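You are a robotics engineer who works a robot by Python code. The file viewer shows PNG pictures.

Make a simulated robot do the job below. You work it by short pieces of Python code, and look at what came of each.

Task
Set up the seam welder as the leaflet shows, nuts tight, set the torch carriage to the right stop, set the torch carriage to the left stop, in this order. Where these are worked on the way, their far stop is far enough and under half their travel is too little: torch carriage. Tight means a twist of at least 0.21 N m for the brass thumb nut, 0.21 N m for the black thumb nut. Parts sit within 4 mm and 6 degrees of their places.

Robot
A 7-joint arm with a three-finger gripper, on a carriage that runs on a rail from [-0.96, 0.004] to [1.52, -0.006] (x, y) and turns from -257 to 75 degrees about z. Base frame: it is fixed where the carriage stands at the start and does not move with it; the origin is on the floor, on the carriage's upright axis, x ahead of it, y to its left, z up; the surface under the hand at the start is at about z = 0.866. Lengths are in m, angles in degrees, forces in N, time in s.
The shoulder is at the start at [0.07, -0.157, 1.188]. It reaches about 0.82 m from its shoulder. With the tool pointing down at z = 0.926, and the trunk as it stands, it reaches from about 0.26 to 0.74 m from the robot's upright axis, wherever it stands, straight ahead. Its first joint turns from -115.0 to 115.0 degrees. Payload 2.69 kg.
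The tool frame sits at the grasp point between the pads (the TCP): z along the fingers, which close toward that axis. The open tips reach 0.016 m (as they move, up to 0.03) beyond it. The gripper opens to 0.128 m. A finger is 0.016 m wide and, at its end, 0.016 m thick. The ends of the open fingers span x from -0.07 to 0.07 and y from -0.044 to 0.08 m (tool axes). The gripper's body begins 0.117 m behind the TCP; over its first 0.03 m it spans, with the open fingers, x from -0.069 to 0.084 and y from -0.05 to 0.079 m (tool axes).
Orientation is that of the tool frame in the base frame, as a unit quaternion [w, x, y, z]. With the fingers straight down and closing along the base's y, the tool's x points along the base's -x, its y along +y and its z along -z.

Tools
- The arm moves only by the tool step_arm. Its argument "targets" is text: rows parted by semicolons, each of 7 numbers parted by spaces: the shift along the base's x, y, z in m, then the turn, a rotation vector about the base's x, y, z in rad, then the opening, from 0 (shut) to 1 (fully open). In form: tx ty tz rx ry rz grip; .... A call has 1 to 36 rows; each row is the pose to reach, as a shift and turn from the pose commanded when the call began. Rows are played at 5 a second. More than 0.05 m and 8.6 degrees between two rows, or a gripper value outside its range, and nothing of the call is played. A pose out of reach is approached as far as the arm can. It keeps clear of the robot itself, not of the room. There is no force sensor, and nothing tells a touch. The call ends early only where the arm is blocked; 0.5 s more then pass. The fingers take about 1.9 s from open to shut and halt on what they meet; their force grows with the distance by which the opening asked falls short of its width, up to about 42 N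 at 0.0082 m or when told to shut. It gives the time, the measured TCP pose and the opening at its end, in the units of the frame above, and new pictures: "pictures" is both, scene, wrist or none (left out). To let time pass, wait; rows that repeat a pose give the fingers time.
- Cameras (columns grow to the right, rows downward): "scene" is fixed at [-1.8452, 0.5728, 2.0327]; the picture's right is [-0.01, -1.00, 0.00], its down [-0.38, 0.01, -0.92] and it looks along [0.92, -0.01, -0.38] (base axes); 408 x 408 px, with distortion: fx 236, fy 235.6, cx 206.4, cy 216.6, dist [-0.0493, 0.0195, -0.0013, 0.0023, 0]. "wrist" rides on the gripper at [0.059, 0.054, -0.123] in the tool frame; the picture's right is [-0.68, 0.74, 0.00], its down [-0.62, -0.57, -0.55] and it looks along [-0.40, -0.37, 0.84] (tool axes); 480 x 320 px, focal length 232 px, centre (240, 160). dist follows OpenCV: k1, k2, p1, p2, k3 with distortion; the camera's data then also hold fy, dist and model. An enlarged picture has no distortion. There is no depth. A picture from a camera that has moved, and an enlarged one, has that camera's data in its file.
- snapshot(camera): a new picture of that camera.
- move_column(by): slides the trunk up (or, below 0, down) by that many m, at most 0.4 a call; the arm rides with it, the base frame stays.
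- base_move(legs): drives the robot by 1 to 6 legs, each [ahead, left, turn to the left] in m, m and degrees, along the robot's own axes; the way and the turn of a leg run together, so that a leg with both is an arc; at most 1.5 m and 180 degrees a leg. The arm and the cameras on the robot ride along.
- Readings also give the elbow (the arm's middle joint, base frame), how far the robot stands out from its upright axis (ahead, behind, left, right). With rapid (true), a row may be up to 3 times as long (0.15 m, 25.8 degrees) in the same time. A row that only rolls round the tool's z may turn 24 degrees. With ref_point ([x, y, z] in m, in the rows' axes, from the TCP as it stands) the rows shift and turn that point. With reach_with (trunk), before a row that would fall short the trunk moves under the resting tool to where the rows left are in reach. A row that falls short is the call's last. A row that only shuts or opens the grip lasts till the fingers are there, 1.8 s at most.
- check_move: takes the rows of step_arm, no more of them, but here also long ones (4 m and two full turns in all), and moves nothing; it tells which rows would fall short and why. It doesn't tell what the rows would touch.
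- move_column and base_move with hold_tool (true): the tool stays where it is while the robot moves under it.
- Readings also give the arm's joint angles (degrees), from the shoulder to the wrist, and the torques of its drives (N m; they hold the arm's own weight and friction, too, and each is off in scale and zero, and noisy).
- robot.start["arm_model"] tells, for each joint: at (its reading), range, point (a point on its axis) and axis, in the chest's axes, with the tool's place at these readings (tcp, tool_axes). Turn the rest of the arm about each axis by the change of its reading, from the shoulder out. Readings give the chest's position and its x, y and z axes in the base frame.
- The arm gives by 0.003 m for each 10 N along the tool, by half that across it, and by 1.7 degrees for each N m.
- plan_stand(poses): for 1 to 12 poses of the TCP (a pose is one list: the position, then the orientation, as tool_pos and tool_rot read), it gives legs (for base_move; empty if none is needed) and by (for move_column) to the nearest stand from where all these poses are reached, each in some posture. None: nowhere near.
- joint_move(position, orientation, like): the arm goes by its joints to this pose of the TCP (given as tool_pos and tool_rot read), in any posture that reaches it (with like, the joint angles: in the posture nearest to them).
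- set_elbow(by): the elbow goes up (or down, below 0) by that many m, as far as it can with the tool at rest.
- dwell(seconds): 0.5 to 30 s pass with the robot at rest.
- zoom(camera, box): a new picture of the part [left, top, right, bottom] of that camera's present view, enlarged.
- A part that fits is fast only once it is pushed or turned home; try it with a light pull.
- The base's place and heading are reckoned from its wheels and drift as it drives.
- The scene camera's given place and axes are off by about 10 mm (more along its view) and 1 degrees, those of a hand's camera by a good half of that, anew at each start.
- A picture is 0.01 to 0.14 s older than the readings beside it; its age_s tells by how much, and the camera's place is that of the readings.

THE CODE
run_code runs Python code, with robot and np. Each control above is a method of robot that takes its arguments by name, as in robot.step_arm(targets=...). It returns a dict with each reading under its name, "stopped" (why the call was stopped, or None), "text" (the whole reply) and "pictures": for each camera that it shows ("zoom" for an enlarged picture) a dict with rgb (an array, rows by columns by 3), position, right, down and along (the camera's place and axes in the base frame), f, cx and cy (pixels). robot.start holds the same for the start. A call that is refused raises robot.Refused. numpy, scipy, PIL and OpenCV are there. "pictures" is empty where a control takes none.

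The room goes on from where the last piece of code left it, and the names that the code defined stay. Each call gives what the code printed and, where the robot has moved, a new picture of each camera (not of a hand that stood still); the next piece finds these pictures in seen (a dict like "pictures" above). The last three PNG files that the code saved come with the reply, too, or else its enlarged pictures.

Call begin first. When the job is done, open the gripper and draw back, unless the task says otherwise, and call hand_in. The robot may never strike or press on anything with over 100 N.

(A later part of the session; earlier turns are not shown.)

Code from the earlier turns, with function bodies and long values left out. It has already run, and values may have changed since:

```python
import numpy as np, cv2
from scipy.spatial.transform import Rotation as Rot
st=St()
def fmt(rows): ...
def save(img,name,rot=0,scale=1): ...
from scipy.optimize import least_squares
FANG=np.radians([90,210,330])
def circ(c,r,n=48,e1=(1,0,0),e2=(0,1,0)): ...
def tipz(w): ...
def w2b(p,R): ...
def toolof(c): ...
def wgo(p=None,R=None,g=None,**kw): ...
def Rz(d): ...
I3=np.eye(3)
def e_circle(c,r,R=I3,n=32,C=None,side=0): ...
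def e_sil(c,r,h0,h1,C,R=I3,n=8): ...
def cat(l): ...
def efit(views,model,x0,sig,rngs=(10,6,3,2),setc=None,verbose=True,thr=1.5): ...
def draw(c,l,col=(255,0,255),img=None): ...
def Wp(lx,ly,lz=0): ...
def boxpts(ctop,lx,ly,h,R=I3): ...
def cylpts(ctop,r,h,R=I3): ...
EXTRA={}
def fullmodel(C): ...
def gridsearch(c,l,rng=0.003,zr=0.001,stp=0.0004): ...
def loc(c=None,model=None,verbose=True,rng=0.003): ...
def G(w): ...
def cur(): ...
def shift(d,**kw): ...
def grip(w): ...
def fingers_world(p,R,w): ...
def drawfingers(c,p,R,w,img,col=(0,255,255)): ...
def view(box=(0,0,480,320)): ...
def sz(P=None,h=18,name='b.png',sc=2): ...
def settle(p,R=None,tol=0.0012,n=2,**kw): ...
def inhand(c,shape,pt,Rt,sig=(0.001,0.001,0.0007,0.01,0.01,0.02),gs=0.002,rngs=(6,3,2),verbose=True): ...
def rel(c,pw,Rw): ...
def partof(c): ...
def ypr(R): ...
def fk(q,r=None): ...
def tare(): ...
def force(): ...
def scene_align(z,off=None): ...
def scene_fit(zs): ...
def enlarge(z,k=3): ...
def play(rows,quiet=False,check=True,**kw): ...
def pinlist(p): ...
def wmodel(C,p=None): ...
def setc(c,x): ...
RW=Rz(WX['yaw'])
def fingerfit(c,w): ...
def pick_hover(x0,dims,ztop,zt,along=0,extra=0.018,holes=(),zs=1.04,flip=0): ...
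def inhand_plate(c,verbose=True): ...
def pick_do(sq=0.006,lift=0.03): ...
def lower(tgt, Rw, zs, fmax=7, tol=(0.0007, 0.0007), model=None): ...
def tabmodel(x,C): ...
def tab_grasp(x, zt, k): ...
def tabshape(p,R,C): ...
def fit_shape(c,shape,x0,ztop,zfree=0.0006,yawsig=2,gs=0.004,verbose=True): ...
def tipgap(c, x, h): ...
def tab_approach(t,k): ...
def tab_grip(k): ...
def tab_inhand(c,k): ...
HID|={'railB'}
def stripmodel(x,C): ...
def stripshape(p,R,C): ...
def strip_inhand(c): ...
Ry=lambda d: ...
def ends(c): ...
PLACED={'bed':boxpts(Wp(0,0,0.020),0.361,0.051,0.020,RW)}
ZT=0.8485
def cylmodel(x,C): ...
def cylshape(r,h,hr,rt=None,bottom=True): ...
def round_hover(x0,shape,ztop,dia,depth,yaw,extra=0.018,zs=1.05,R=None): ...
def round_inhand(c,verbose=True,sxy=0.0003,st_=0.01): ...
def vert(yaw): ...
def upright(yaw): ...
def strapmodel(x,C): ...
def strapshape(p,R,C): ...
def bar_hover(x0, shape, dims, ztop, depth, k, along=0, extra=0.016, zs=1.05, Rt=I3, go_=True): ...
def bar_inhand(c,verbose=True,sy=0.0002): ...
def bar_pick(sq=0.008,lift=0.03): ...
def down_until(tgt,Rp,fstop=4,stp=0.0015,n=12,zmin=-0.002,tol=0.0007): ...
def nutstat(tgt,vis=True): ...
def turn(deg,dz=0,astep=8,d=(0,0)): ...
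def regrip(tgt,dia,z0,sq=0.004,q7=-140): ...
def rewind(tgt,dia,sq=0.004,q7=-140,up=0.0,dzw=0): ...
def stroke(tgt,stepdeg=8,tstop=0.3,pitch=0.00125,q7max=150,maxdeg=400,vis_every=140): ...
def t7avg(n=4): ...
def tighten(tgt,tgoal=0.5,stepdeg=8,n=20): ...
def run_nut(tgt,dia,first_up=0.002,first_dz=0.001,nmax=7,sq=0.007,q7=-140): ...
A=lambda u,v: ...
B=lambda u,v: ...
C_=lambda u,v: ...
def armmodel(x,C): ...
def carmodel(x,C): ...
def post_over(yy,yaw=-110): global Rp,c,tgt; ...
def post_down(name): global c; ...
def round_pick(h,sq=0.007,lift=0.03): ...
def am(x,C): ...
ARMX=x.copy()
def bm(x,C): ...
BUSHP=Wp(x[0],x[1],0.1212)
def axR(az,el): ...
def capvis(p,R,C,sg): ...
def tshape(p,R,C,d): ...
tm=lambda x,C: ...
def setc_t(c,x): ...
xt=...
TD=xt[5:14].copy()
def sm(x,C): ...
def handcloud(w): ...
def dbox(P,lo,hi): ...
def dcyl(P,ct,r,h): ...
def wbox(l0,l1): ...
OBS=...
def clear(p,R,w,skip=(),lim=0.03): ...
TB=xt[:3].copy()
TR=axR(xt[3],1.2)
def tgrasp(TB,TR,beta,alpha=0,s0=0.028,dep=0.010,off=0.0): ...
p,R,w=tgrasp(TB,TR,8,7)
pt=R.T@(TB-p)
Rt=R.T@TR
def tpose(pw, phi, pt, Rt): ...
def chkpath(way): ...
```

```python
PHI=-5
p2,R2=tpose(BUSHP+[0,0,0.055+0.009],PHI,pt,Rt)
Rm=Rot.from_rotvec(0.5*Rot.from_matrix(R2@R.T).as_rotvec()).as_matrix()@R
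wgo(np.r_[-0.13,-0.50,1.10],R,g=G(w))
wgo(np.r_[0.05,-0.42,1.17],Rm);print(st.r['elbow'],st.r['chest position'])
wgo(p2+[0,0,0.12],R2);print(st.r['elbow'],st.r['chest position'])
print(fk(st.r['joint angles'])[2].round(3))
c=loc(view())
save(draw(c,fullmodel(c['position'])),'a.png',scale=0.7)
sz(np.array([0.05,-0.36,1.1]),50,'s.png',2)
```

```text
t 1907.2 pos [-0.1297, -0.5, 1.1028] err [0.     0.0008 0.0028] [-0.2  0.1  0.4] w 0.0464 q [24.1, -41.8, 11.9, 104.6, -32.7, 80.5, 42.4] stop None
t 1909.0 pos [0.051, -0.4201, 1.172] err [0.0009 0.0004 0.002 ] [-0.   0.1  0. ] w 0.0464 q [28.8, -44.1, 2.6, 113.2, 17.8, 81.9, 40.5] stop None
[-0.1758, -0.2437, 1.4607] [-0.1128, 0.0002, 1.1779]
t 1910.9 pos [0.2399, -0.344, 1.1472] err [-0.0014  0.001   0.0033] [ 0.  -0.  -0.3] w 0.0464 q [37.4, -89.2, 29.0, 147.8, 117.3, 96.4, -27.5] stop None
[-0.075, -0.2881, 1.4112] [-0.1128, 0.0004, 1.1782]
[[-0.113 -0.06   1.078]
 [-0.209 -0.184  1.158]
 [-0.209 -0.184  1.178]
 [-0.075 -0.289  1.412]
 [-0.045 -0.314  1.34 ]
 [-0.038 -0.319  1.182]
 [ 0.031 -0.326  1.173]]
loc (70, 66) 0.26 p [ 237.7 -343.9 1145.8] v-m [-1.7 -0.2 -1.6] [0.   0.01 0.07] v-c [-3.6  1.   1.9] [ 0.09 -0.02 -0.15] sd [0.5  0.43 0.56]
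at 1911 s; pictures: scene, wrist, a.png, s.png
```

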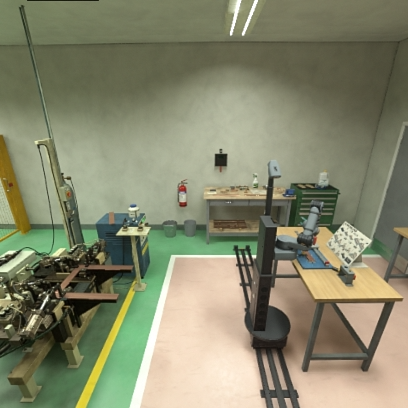

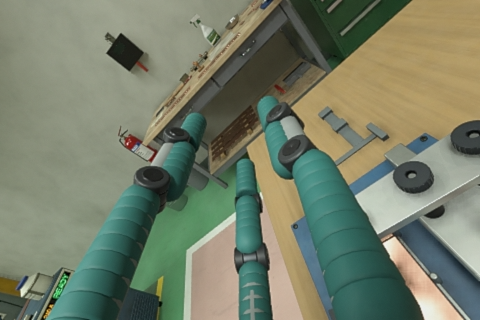

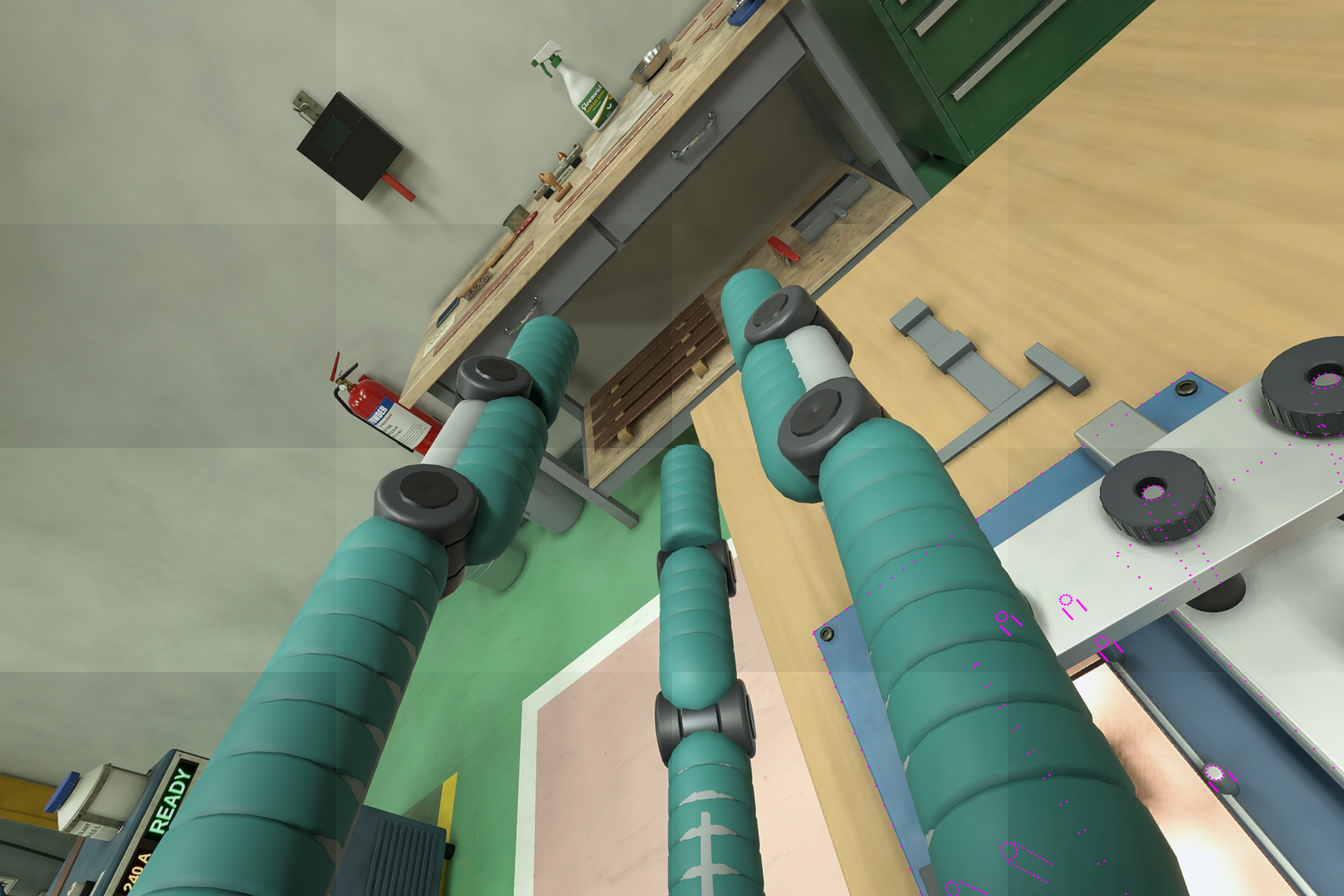

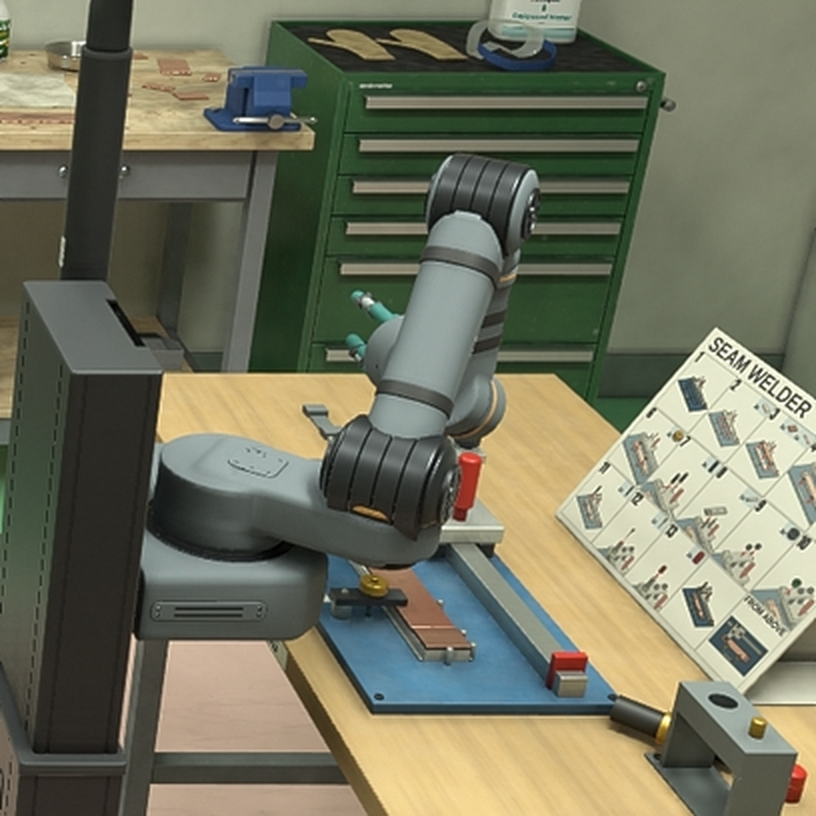

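```python
from scipy.spatial import ConvexHull
PLACED['handle']=cylpts(Wp(0.058,-0.105,0.130),0.0128,0.08,I3)
PLACED['carr']=boxpts(Wp(0.099,-0.104,0.049),0.127,0.091,0.014,RW)
SOL=dict(PLACED);PLACED={}
HULL={}
def hulls():
    for k,P in SOL.items():
        if k not in HULL or HULL[k][0] is not P: HULL[k]=(P,ConvexHull(P).equations)
    return [HULL[k][1] for k in SOL]
def hidden(P,C,m=0.0012):
    h=np.zeros(len(P),bool);D=P-C;L=np.linalg.norm(D,axis=1)
    for E in hulls():
        own=((P@E[:,:3].T+E[:,3]).max(1)<0.0015)
        for mm,sel in ((m,~own),(-0.001,own)):
            a=(E[:,:3]@C+E[:,3]-mm)[None];b=D@E[:,:3].T
            with np.errstate(divide='ignore',invalid='ignore'): t=-a/b
            t0=np.where(b<0,t,-np.inf).max(1);t1=np.where(b>0,t,np.inf).min(1)
            h|=sel&(np.maximum(t0,0)<np.minimum(t1,1-0.003/L))
    return h
def topmodel(C):
    o=am(ARMX,C)[:-1]
    for yy in (-0.075,-0.133): o+=e_circle(Wp(0.130,yy,NZ),0.0149,I3,28)+e_circle(Wp(0.130,yy,NZ),0.0046,I3,12)
    o+=e_circle(BUSHP,0.0205,I3,36)+e_sil(BUSHP,0.0206,-0.009,-0.001,C,n=4)
    if 'bore' not in HID: o+=e_circle(BUSHP,0.0134,I3,24)
    return o
NZ=0.1275
_vc={}
def fullmodel(C):
    o=wmodel(C)
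    for f in EXTRA.values(): o+=f(C)
    P,T,vis=cat(o);key=(len(P),len(SOL))+tuple(np.round(C/0.01).astype(int))
    if key not in _vc: _vc.clear();_vc[key]=hidden(P,C)
    return [(P,T,vis&~_vc[key])]
EXTRA['top']=topmodel;HID.add('cs')
c=loc(view())
img=draw(c,fullmodel(c['position']));save(img[:,900:],'a.png',scale=0.7)
wgo(p2+[0,0,0.02],R2,step=0.02)
c=loc(view())
img=draw(c,fullmodel(c['position']));save(img,'b.png',scale=0.7)
```

```text
loc (190, 157) 0.45 p [ 238.3 -343.8 1146. ] v-m [-1.2 -0.  -1.3] [-0.03  0.11  0.11] v-c [-3.   1.1  2.1] [ 0.06  0.09 -0.11] sd [0.3  0.37 0.45]
t 1913.3 pos [0.2431, -0.3452, 1.047] err [ 0.0018 -0.0002  0.0031] [ 0.  -0.2 -0.1] w 0.0464 q [45.1, -96.9, 54.5, 137.1, 109.5, 113.6, -43.7] stop None
loc (226, 187) 0.46 p [ 241.4 -343.7 1046.3] v-m [-1.6  1.2 -0.6] [-0.08  0.09  0.12] v-c [0.2 1.2 2.4] [ 0.01  0.07 -0.1 ] sd [0.23 0.17 0.2 ]
at 1914 s; pictures: scene, wrist, a.png, b.png
```

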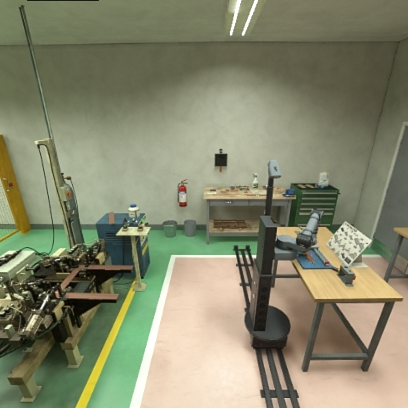

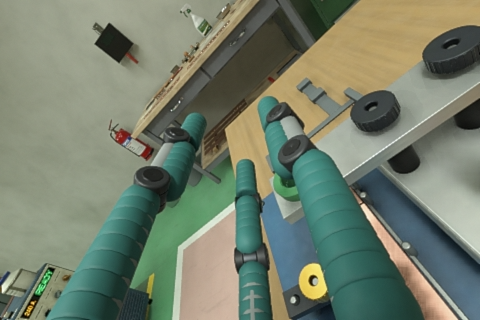

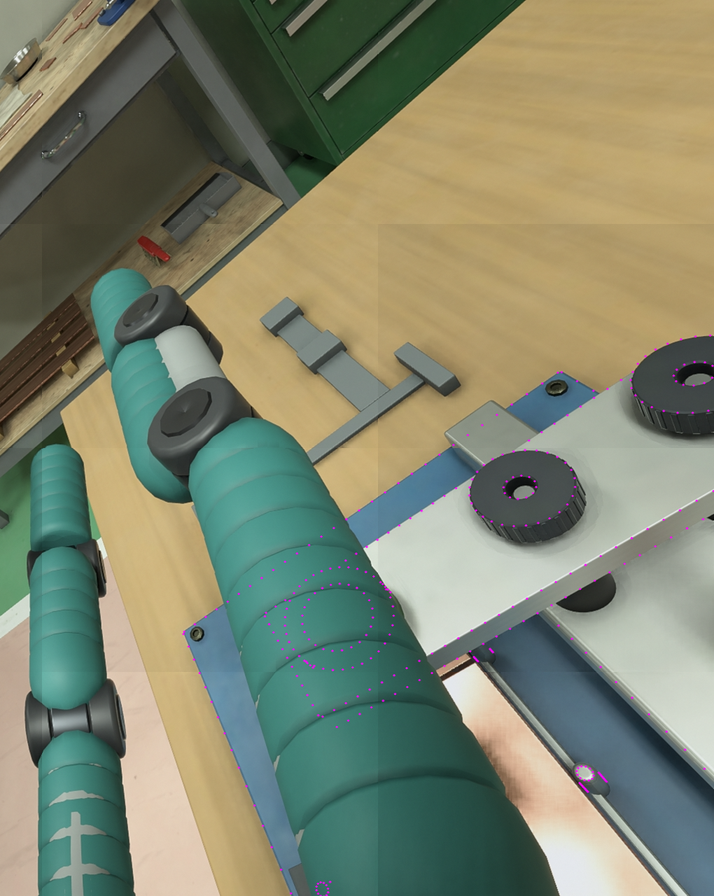

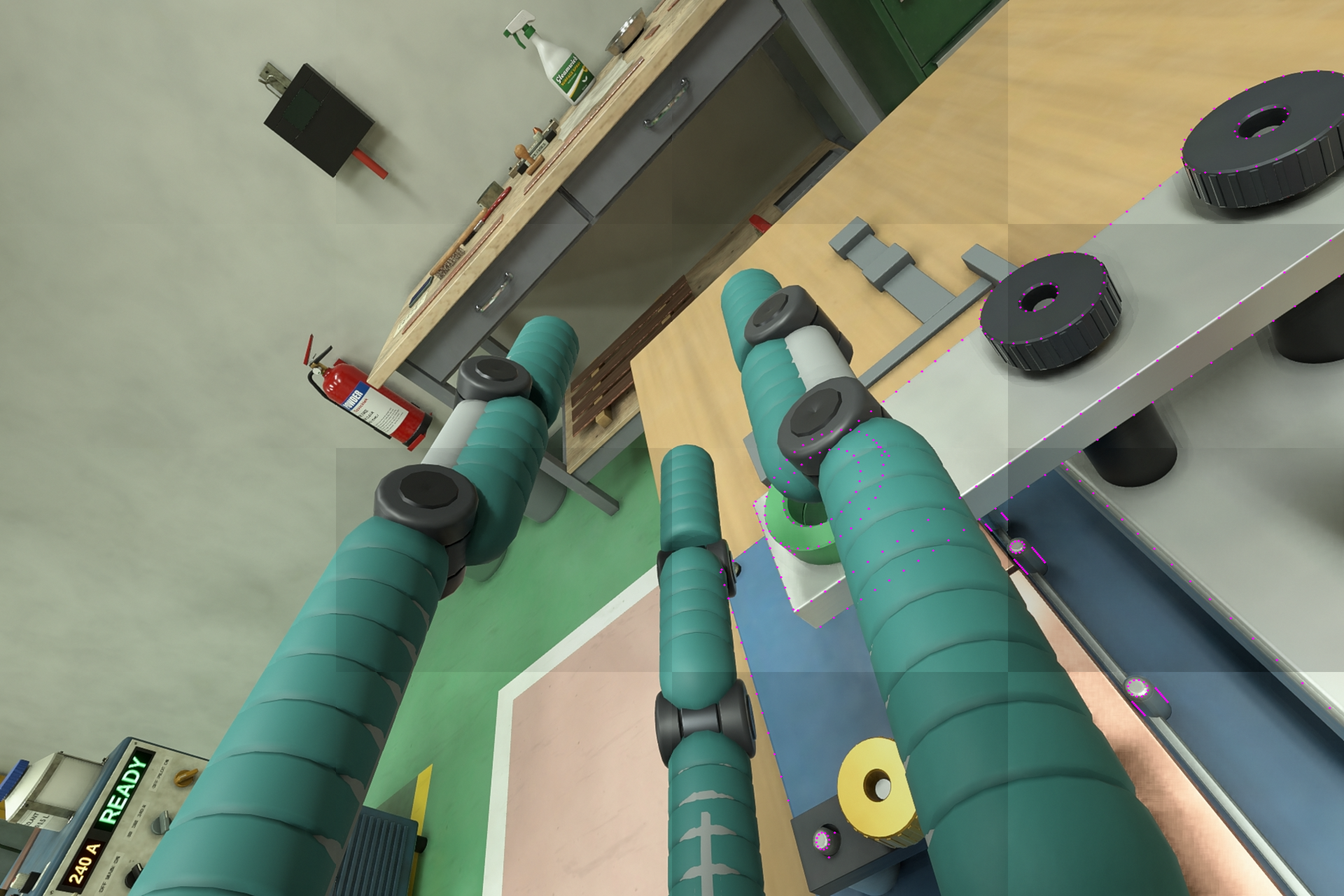

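```python
wgo(p2+[0,0,0.12],R2,quiet=True)
wgo(np.r_[0.05,-0.42,1.17],Rm,quiet=True)
wgo(np.r_[-0.13,-0.50,1.10],R,quiet=True)
AL,BE=7,8
pg,Rg,wg=tgrasp(TB,TR,BE,AL,dep=0.010,off=-0.001)
for h in (0.11,0.08,0.06,0.04,0.02,0): print(h,{k:(float(v[0]),v[1]) for k,v in clear(pg-Rg[:,2]*h,Rg,wg+0.010).items()})
wgo(pg-Rg[:,2]*0.11,Rg,g=G(wg+0.010))
settle(pg-Rg[:,2]*0.05,Rg,step=0.02)
def tfit(c,B,az,el,sig=(0.002,0.002,0.0005,1,0.3),gs=0.003,verbose=True):
    c['occ2']=None
    mod=lambda x,C: tshape(x[:3],axR(x[3],x[4]),C,TD)
    x=np.r_[B,az,el]
    if gs: x[:3]+=gridsearch(c,mod(x,c['position']),gs,0,0.0003)
    x=efit([c],mod,x,sig,rngs=(5,3,2),verbose=False)
    if verbose: print('tfit',efit.info,(x[:3]*1000).round(1),x[3:].round(2),efit.sd.round(4))
    c['img']=draw(c,mod(x,c['position']));return x
c=view();xq=tfit(c,TB,45.2,1.2)
img=c['img'];drawfingers(c,pg,Rg,wg+0.01,img);drawfingers(c,pg,Rg,wg,img,(0,255,0))
save(img[100:1000,450:1500],'a.png')
```

```text
0.11 {}
0.08 {'stand': (22.1, 1)}
0.06 {'stand': (17.7, 1), 'rail': (26.4, 2)}
0.04 {'stand': (12.3, 1), 'rail': (23.8, 2)}
0.02 {'bench': (23.1, 0), 'stand': (9.0, 1), 'foot': (28.5, 1), 'plate': (16.4, 0), 'rail': (21.9, 2)}
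0 {'bench': (3.4, 0), 'stand': (5.6, 1), 'foot': (8.6, 1), 'plate': (14.8, 0), 'rail': (22.7, 2)}
t 1919.8 pos [-0.1468, -0.5127, 0.997] err [ 0.0006 -0.0002  0.0014] [-0.1 -0.1 -0.1] w 0.0563 q [43.7, -63.2, 29.9, 103.5, -27.3, 60.4, 54.6] stop None
settle meas [-157.2 -509.5  936. ] err [ 0.7  0.7 -0.5] cmd-p [-0.6 -0.7 -1.9] q [46.5, -65.0, 37.8, 106.8, -25.7, 47.0, 60.8] tq [-0.05, 0.56, -12.87, -3.34, -0.18, -0.01, 0.04]
tfit (74, 54, 0.3847984714681044) [-142.7 -495.4  867.1] [45.35  1.14] [0.0003 0.0002 0.0005 0.3049 0.266 ]
at 1922 s; pictures: scene, wrist, a.png
```

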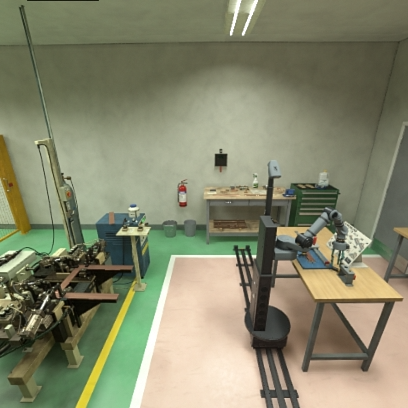

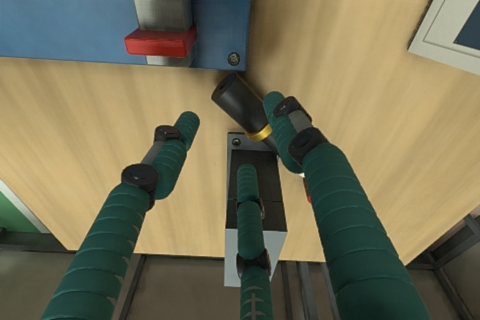

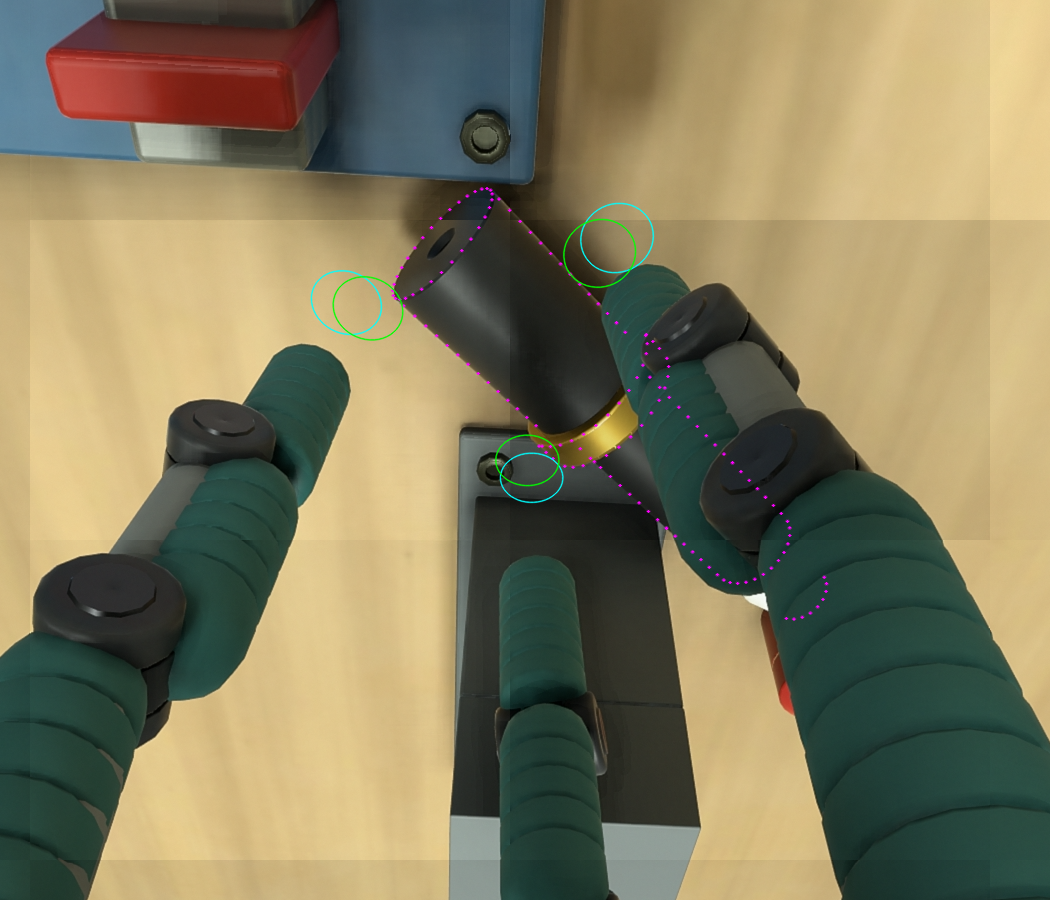

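```python
def tgrasp2(TB,TR,beta,alpha,sr=0.002,dep=0.010,off=0.0):
    p,R,w=tgrasp(TB,TR,beta,alpha,s0=0.0,dep=dep)
    xb=TR[:,2];x3,y2,z3=R.T;ca=np.cos(np.radians(alpha))
    # in-plane coords: u along x3 (towards back), v along y2 (R side)
    def F(x):
        r,th,u0,v0=x;a=np.radians([90,210,330])+th;u=u0+r*np.cos(a);v=v0+r*np.sin(a)
        return [v[0]-0.0227,v[1]+0.0257,v[2]+0.0227,-u[2]/ca-sr]
    r,th,u0,v0=least_squares(F,[0.031,0,-0.028,-0.008],x_scale=[.01,1,.01,.01]).x
    w=2*(r-0.008);Rn=R@Rz(np.degrees(th))
    cen=TB+xb*u0/ca+y2*(v0+off)
    return cen+z3*(dep-tipz(w)),Rn,w,np.degrees(th)
TB=xq[:3].copy();TR=axR(xq[3],xq[4])
pg,Rg,wg,th=tgrasp2(TB,TR,BE,AL,off=-0.001);print(wg,th,clear(pg,Rg,wg+0.01))
print([((f-TB)@TR[:,2]*-1000).round(1) for f in fingers_world(pg,Rg,wg)])
tare()
settle(pg-Rg[:,2]*0.025,Rg,step=0.008);print(force().round(0))
c=view();xq=tfit(c,TB,xq[3],xq[4])
TB=xq[:3].copy();TR=axR(xq[3],xq[4])
pg,Rg,wg,th=tgrasp2(TB,TR,BE,AL,off=-0.001)
img=c['img'];drawfingers(c,pg,Rg,wg+0.01,img);drawfingers(c,pg,Rg,wg,img,(0,255,0))
save(img[200:900,600:1300],'a.png',scale=1.3)
```

```text
0.04662920866317276 3.170720950205653 {'bench': (np.float64(3.6), 0), 'stand': (np.float64(4.5), 1), 'foot': (np.float64(8.5), 1), 'plate': (np.float64(18.8), 0), 'rail': (np.float64(21.5), 2)}
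[np.float64(33.1), np.float64(57.4), np.float64(3.6)]
settle meas [-162.9 -512.1  912.2] err [ 0.1 -0.7  0.5] cmd-p [-0.4 -1.2 -0.1] q [47.2, -64.8, 41.8, 106.2, -25.6, 43.1, 65.2] tq [-0.63, 0.53, -12.89, -3.94, -0.14, 0.12, 0.06]
[-0. -0.  0.]
tfit (75, 64, 0.2844640187138007) [-143.8 -495.2  866.9] [45.25  1.12] [0.0002 0.0001 0.0004 0.2667 0.2466]
at 1924 s; pictures: scene, wrist, a.png
```

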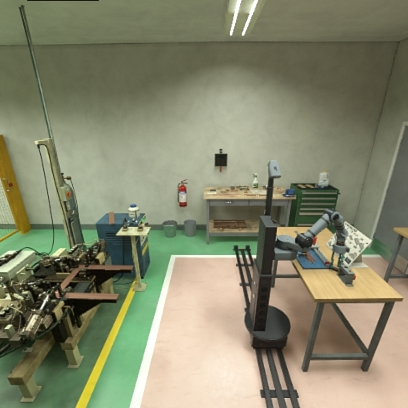

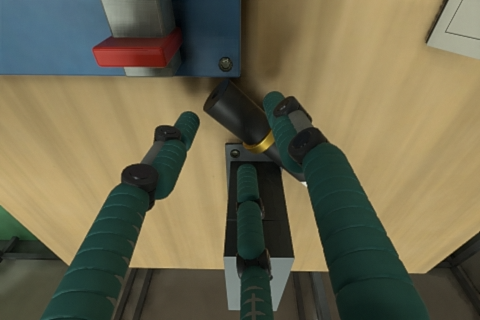

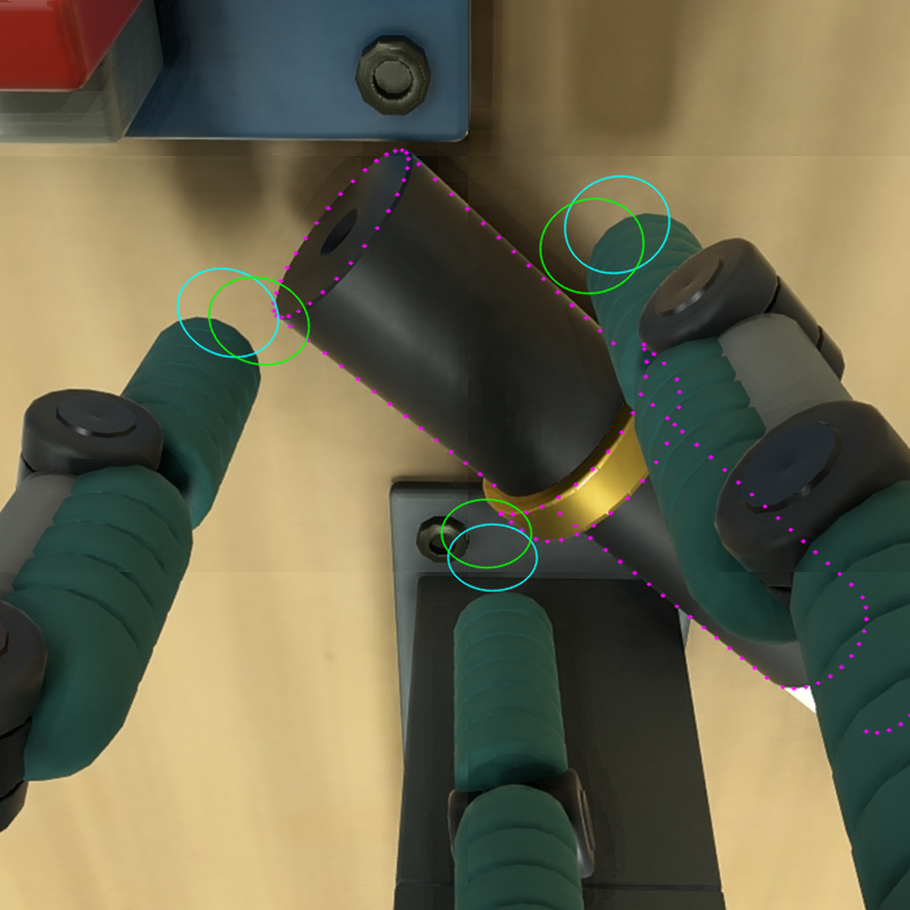

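```python
def relgrasp(c,xq):
    p,R=toolof(c);TB_,TR_=xq[:3],axR(xq[3],xq[4]);out=[]
    w=st.r['gripper_width']
    for f in fingers_world(p,R,w):
        n=np.cross(TR_[:,2],R[:,2]);n/=np.linalg.norm(n)
        A=np.c_[-TR_[:,2],R[:,2],n];s,d,l=np.linalg.solve(A,f-TB_);out.append((round(s*1000,1),round(d*1000,1),round(l*1000,1)))
    print('finger (s,depth,lat)',[tuple(float(v) for v in o) for o in out])
for h in (0.012,0.005,0.0):
    settle(pg-Rg[:,2]*h,Rg,step=0.004,tol=0.0009);F=force();print(F.round(0))
    c=view((120,0,360,240));xq=tfit(c,TB,xq[3],xq[4],gs=0.002);relgrasp(c,xq)
    if np.abs(F).max()>5: break
save(c['img'][200:900,100:800],'a.png',scale=1.3)
```

```text
settle meas [-164.8 -510.   899. ] err [1.6 0.7 0.2] cmd-p [-0.1 -0.8 -1.3] q [47.7, -65.1, 43.8, 106.4, -25.7, 40.7, 66.5] tq [-0.4, 0.73, -13.32, -3.82, -0.1, 0.11, 0.09]
[-0. -0. -0.]
tfit (78, 67, 0.17752007552521093) [-142.9 -493.9  866.9] [45.25  1.11] [0.0002 0.0001 0.0003 0.188  0.2318]
finger (s,depth,lat) [(31.7, -3.0, -27.5), (60.4, -6.4, 28.2), (-2.5, 1.1, 25.0)]
settle meas [-166.9 -509.7  892.5] err [0.7 0.8 0.6] cmd-p [-0.1 -0.7 -1.5] q [48.0, -65.2, 44.8, 106.5, -25.8, 39.3, 67.3] tq [0.42, 0.47, -13.29, -3.39, -0.17, -0.03, 0.07]
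[ 1. -0.  1.]
tfit (78, 73, 0.18498789302721907) [-143.4 -494.4  867.2] [45.28  1.03] [0.0002 0.0001 0.0003 0.1685 0.231 ]
finger (s,depth,lat) [(31.8, 4.1, -26.8), (60.5, 0.7, 28.9), (-2.5, 8.1, 25.7)]
BLOCKED? z err -0.00355703378310257
settle meas [-167.8 -511.4  890.5] err [ 0.6 -1.   3.6] cmd-p [0. 0. 0.] q [48.1, -65.2, 45.3, 106.4, -25.9, 38.8, 67.6] tq [0.53, 0.32, -13.15, -3.33, -0.18, -0.04, 0.11]
[ 1. -0.  1.]
tfit (75, 59, 0.2708606638666978) [-144.  -495.9  867.1] [45.14  1.01] [0.0002 0.0001 0.0004 0.1875 0.2208]
finger (s,depth,lat) [(31.8, 6.1, -26.7), (60.6, 2.8, 28.9), (-2.4, 10.1, 25.9)]
at 1930 s; pictures: scene, wrist, a.png
```

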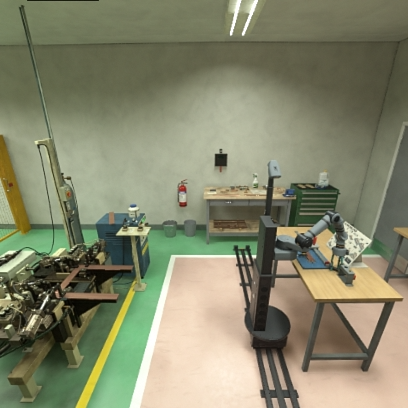

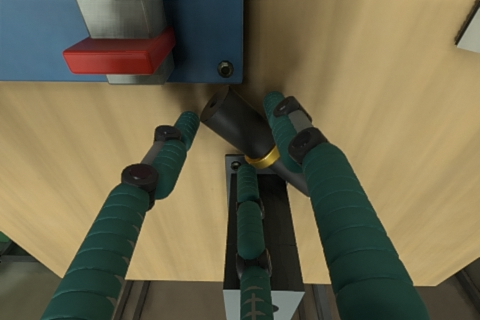

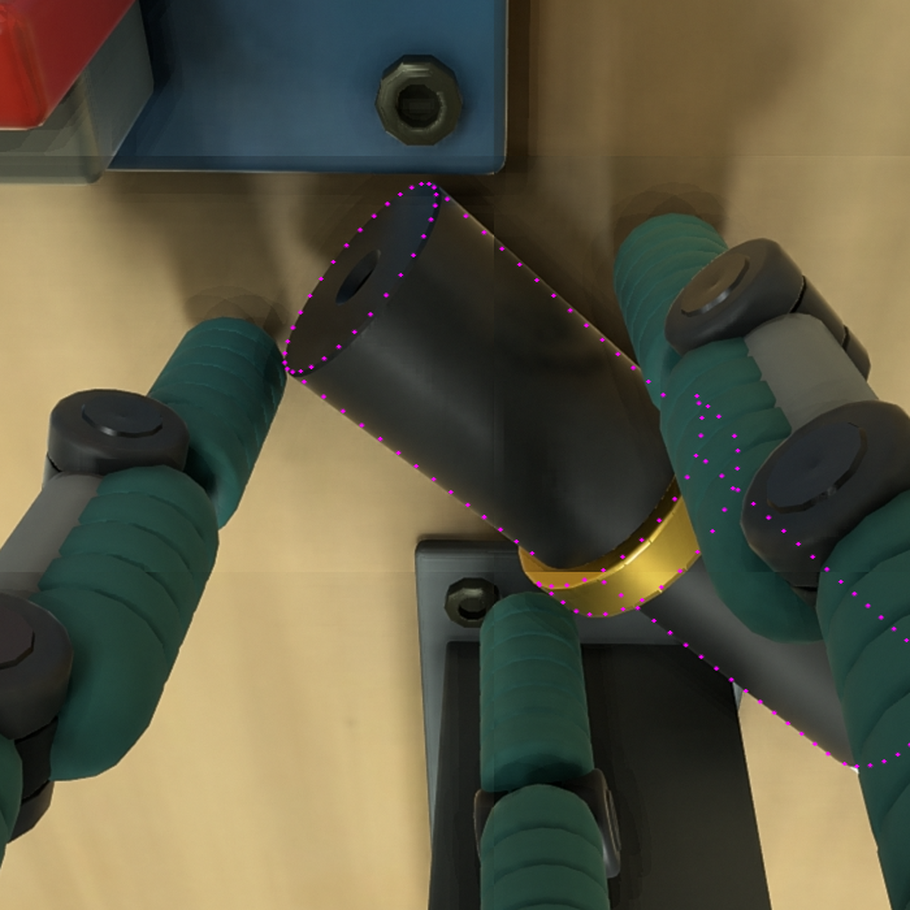

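```python
for i in range(3):
    shift(Rg[:,2]*0.0016);F=force()
    c=view((120,0,360,240));xq=tfit(c,TB,xq[3],xq[4],gs=0.002,verbose=False);print(F.round(0),end=' ');relgrasp(c,xq)
    if np.abs(F).max()>4: break
save(c['img'][200:900,100:800],'a.png',scale=1.3)
```

```text
[ 0. -0.  0.] finger (s,depth,lat) [(31.8, 9.5, -26.6), (60.5, 6.1, 29.1), (-2.4, 13.5, 25.9)]
[ 2. -0.  2.] finger (s,depth,lat) [(31.5, 11.1, -26.7), (60.2, 7.7, 29.1), (-2.8, 15.1, 25.9)]
[3. 0. 6.] finger (s,depth,lat) [(31.5, 11.2, -26.7), (59.8, 7.8, 29.3), (-3.1, 15.3, 25.7)]
at 1933 s; pictures: scene, wrist, a.png
```

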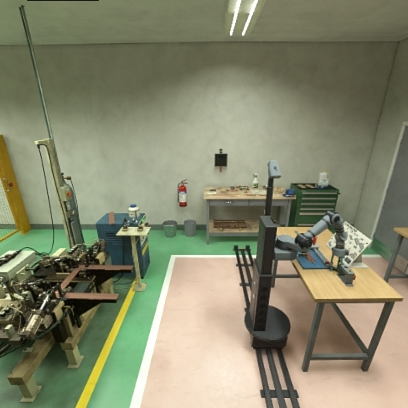

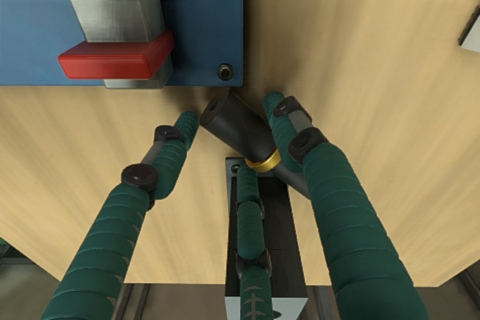

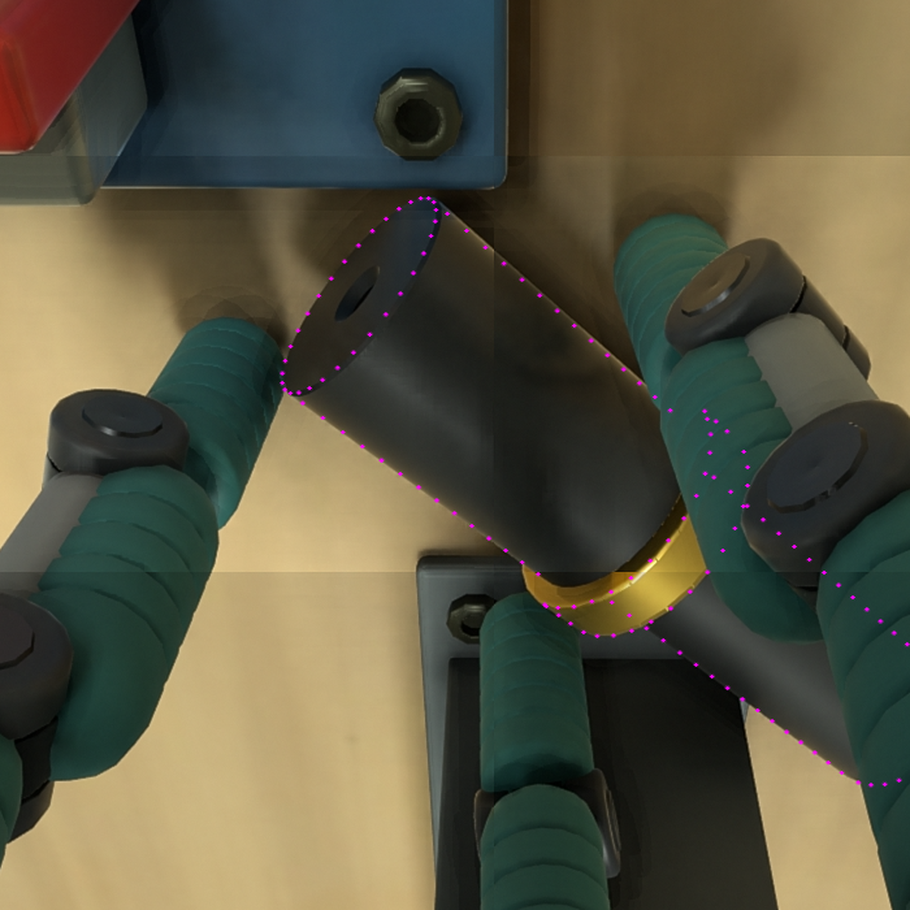

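```python
shift(-Rg[:,2]*0.0024);print(force().round(0))
c=view((120,0,360,240));xq=tfit(c,TB,xq[3],xq[4],gs=0.002,verbose=False);relgrasp(c,xq)
grip(wg+0.003);grip(wg-0.008)
print(force().round(0))
c=view((120,0,360,240));xq=tfit(c,xq[:3],xq[3],xq[4],sig=(0.002,0.002,0.001,2,1),gs=0.002);relgrasp(c,xq)
st.pt,st.Rt=rel(c,xq[:3],axR(xq[3],xq[4]))
save(c['img'][200:900,100:800],'a.png',scale=1.3)
```

```text
[ 0. -1. -1.]
finger (s,depth,lat) [(31.5, 10.9, -26.7), (59.8, 7.6, 29.3), (-3.2, 15.0, 25.6)]
grip asked 49.6 reads 49.6
grip asked 38.6 reads 46.1
[ 1. -1. -0.]
tfit (44, 33, 0.38733264457773814) [-145.6 -495.3  867.4] [45.26  0.82] [0.0003 0.0001 0.0006 0.3592 0.438 ]
finger (s,depth,lat) [(31.0, 11.4, -22.2), (55.5, 8.4, 25.8), (1.4, 14.9, 22.9)]
at 1937 s; pictures: scene, wrist, a.png
```

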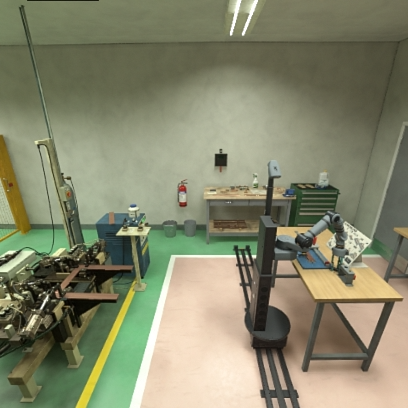

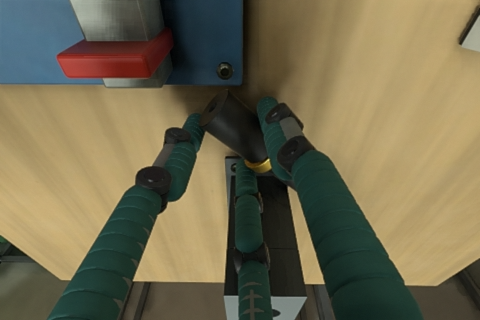

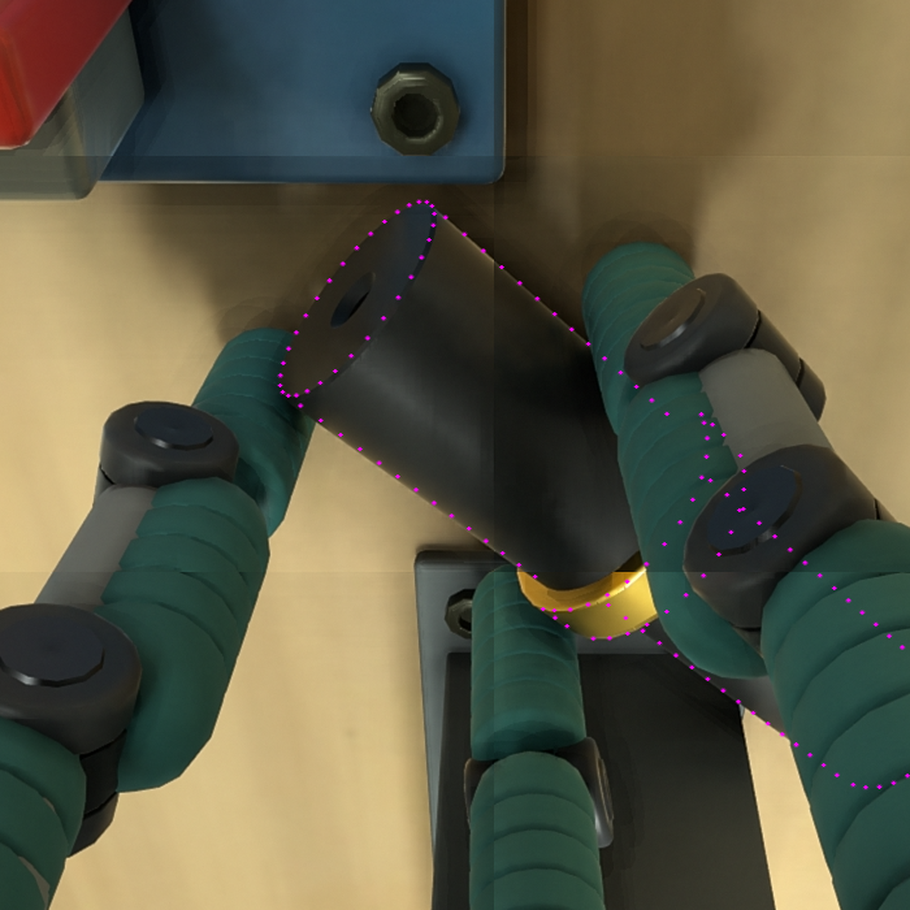

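```python
TSH=lambda p,R,C: tshape(p,R,C,TD)
def tin(c,verbose=True,sig=(0.001,0.001,0.001,0.02,0.02,0.02)):
    st.pt,st.Rt=inhand(c,TSH,st.pt,st.Rt,sig=sig,gs=0,rngs=(10,6,3,2),verbose=False)
    if verbose: print('tin',efit.info,(st.pt*1000).round(2),'axis',np.degrees(st.Rt[:,2]).round(2),'tip',((st.pt-st.Rt[:,2]*0.15)*1000).round(1),'sd',efit.sd.round(4))
print((st.pt*1000).round(2),np.degrees(st.Rt[:,2]).round(2))
Rside=np.array([0.7096,-0.7046,0])
shift(Rside*0.002+[0,0,0.012],step=0.004)
c=view((120,0,360,240));tin(c);print(force().round(1))
shift(Rside*0.008+TR[:,2]*0.003+[0,0,0.03],step=0.008)
c=view((120,0,480,320));tin(c);print(force().round(1))
save(c['img'][200:1100,100:1100],'a.png')
```

```text
[29.55  7.25 14.46] [56.8  -3.03 -6.88]
tin (45, 34, 0.41228600585033676) [29.33  7.39 14.02] axis [56.7  -2.69 -7.78] tip [-119.1   14.4   34.4] sd [0.0002 0.0002 0.0007 0.0198 0.0093 0.0062]
[ 0.2 -0.2 -2.1]
tin (45, 35, 0.3564596586387837) [29.51  6.86 14.22] axis [56.76 -3.24 -7.11] tip [-119.1   15.3   32.8] sd [0.0002 0.0003 0.0007 0.0198 0.0064 0.0061]
[ 0.2  0.2 -2. ]
at 1940 s; pictures: scene, wrist, a.png
```

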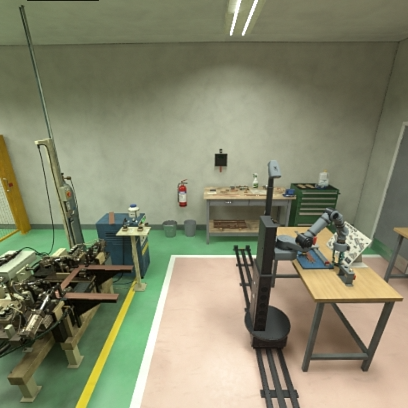

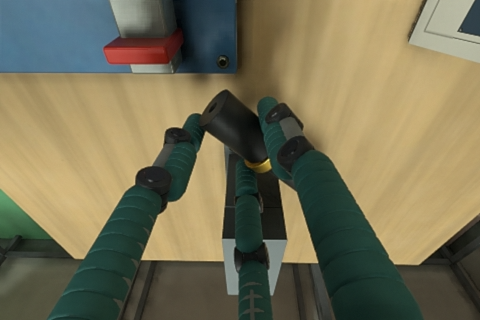

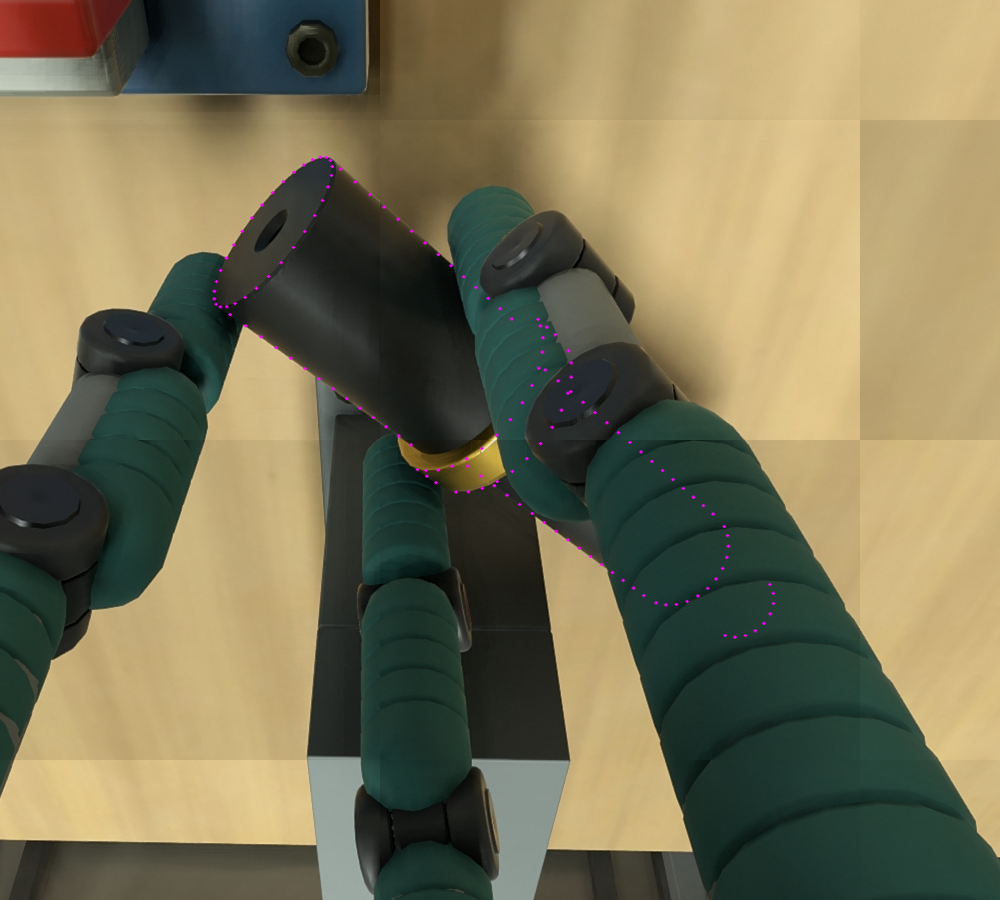

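```python
p0,R0=cur()
wgo(p0+Rside*0.005+[0.01,0.01,0.09],step=0.015,quiet=True)
wgo(np.r_[-0.13,-0.50,1.10],step=0.02,quiet=True)
c=view((120,0,480,320));tin(c)
p2,R2=tpose(BUSHP+[0,0,0.055],PHI,st.pt,st.Rt)
Rm=Rot.from_rotvec(0.5*Rot.from_matrix(R2@R0.T).as_rotvec()).as_matrix()@R0
wgo(np.r_[0.05,-0.42,1.17],Rm,step=0.015,astep=4)
c=view((120,0,480,320));tin(c)
wgo(p2+[0,0,0.12],R2,step=0.015,astep=4)
c=loc(view());tin(c)
print('tip above bush',((partof(c)[0]-partof(c)[1][:,2]*0.15-BUSHP)*1000).round(1))
save(c['img'][200:1280,600:1920],'a.png')
sz(BUSHP+[0,0,0.07],25,'s.png',2)
```

```text
tin (40, 36, 0.1574634076856771) [29.41  6.63 14.59] axis [56.76 -3.26 -7.14] tip [-119.2   15.2   33.3] sd [0.0002 0.0003 0.0006 0.0198 0.0063 0.0055]
t 1946.8 pos [0.0502, -0.4223, 1.1714] err [ 0.0001 -0.0018  0.0014] [-0.2  0.1  0.1] w 0.0461 q [44.5, -64.7, 9.5, 104.5, 18.8, 79.7, 49.3] stop None
tin (44, 39, 0.5472225271308946) [29.26  7.06 13.91] axis [56.64 -2.74 -8.22] tip [-119.    14.2   35.4] sd [0.0002 0.0003 0.0008 0.0198 0.0074 0.0063]
t 1950.5 pos [0.2426, -0.348, 1.1365] err [ 0.     -0.0026  0.0029] [-0.2  0.2 -0.2] w 0.0461 q [56.5, -106.5, 35.4, 133.7, 117.8, 87.8, -16.1] stop None
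loc (194, 159) 0.53 p [ 240.9 -345.6 1136.5] v-m [-0.6  0.7 -1.1] [-0.06  0.14  0.15] v-c [-1.6 -0.3  2.9] [-0.25  0.37 -0.09] sd [0.33 0.35 0.44]
tin (43, 38, 0.1944301883324202) [29.43  7.19 13.78] axis [56.61 -2.67 -8.43] tip [-118.8   14.2   35.9] sd [0.0002 0.0002 0.0006 0.0198 0.0066 0.0058]
tip above bush [ 0.3 -0.1 28. ]
at 1951 s; pictures: scene, wrist, a.png, s.png
```

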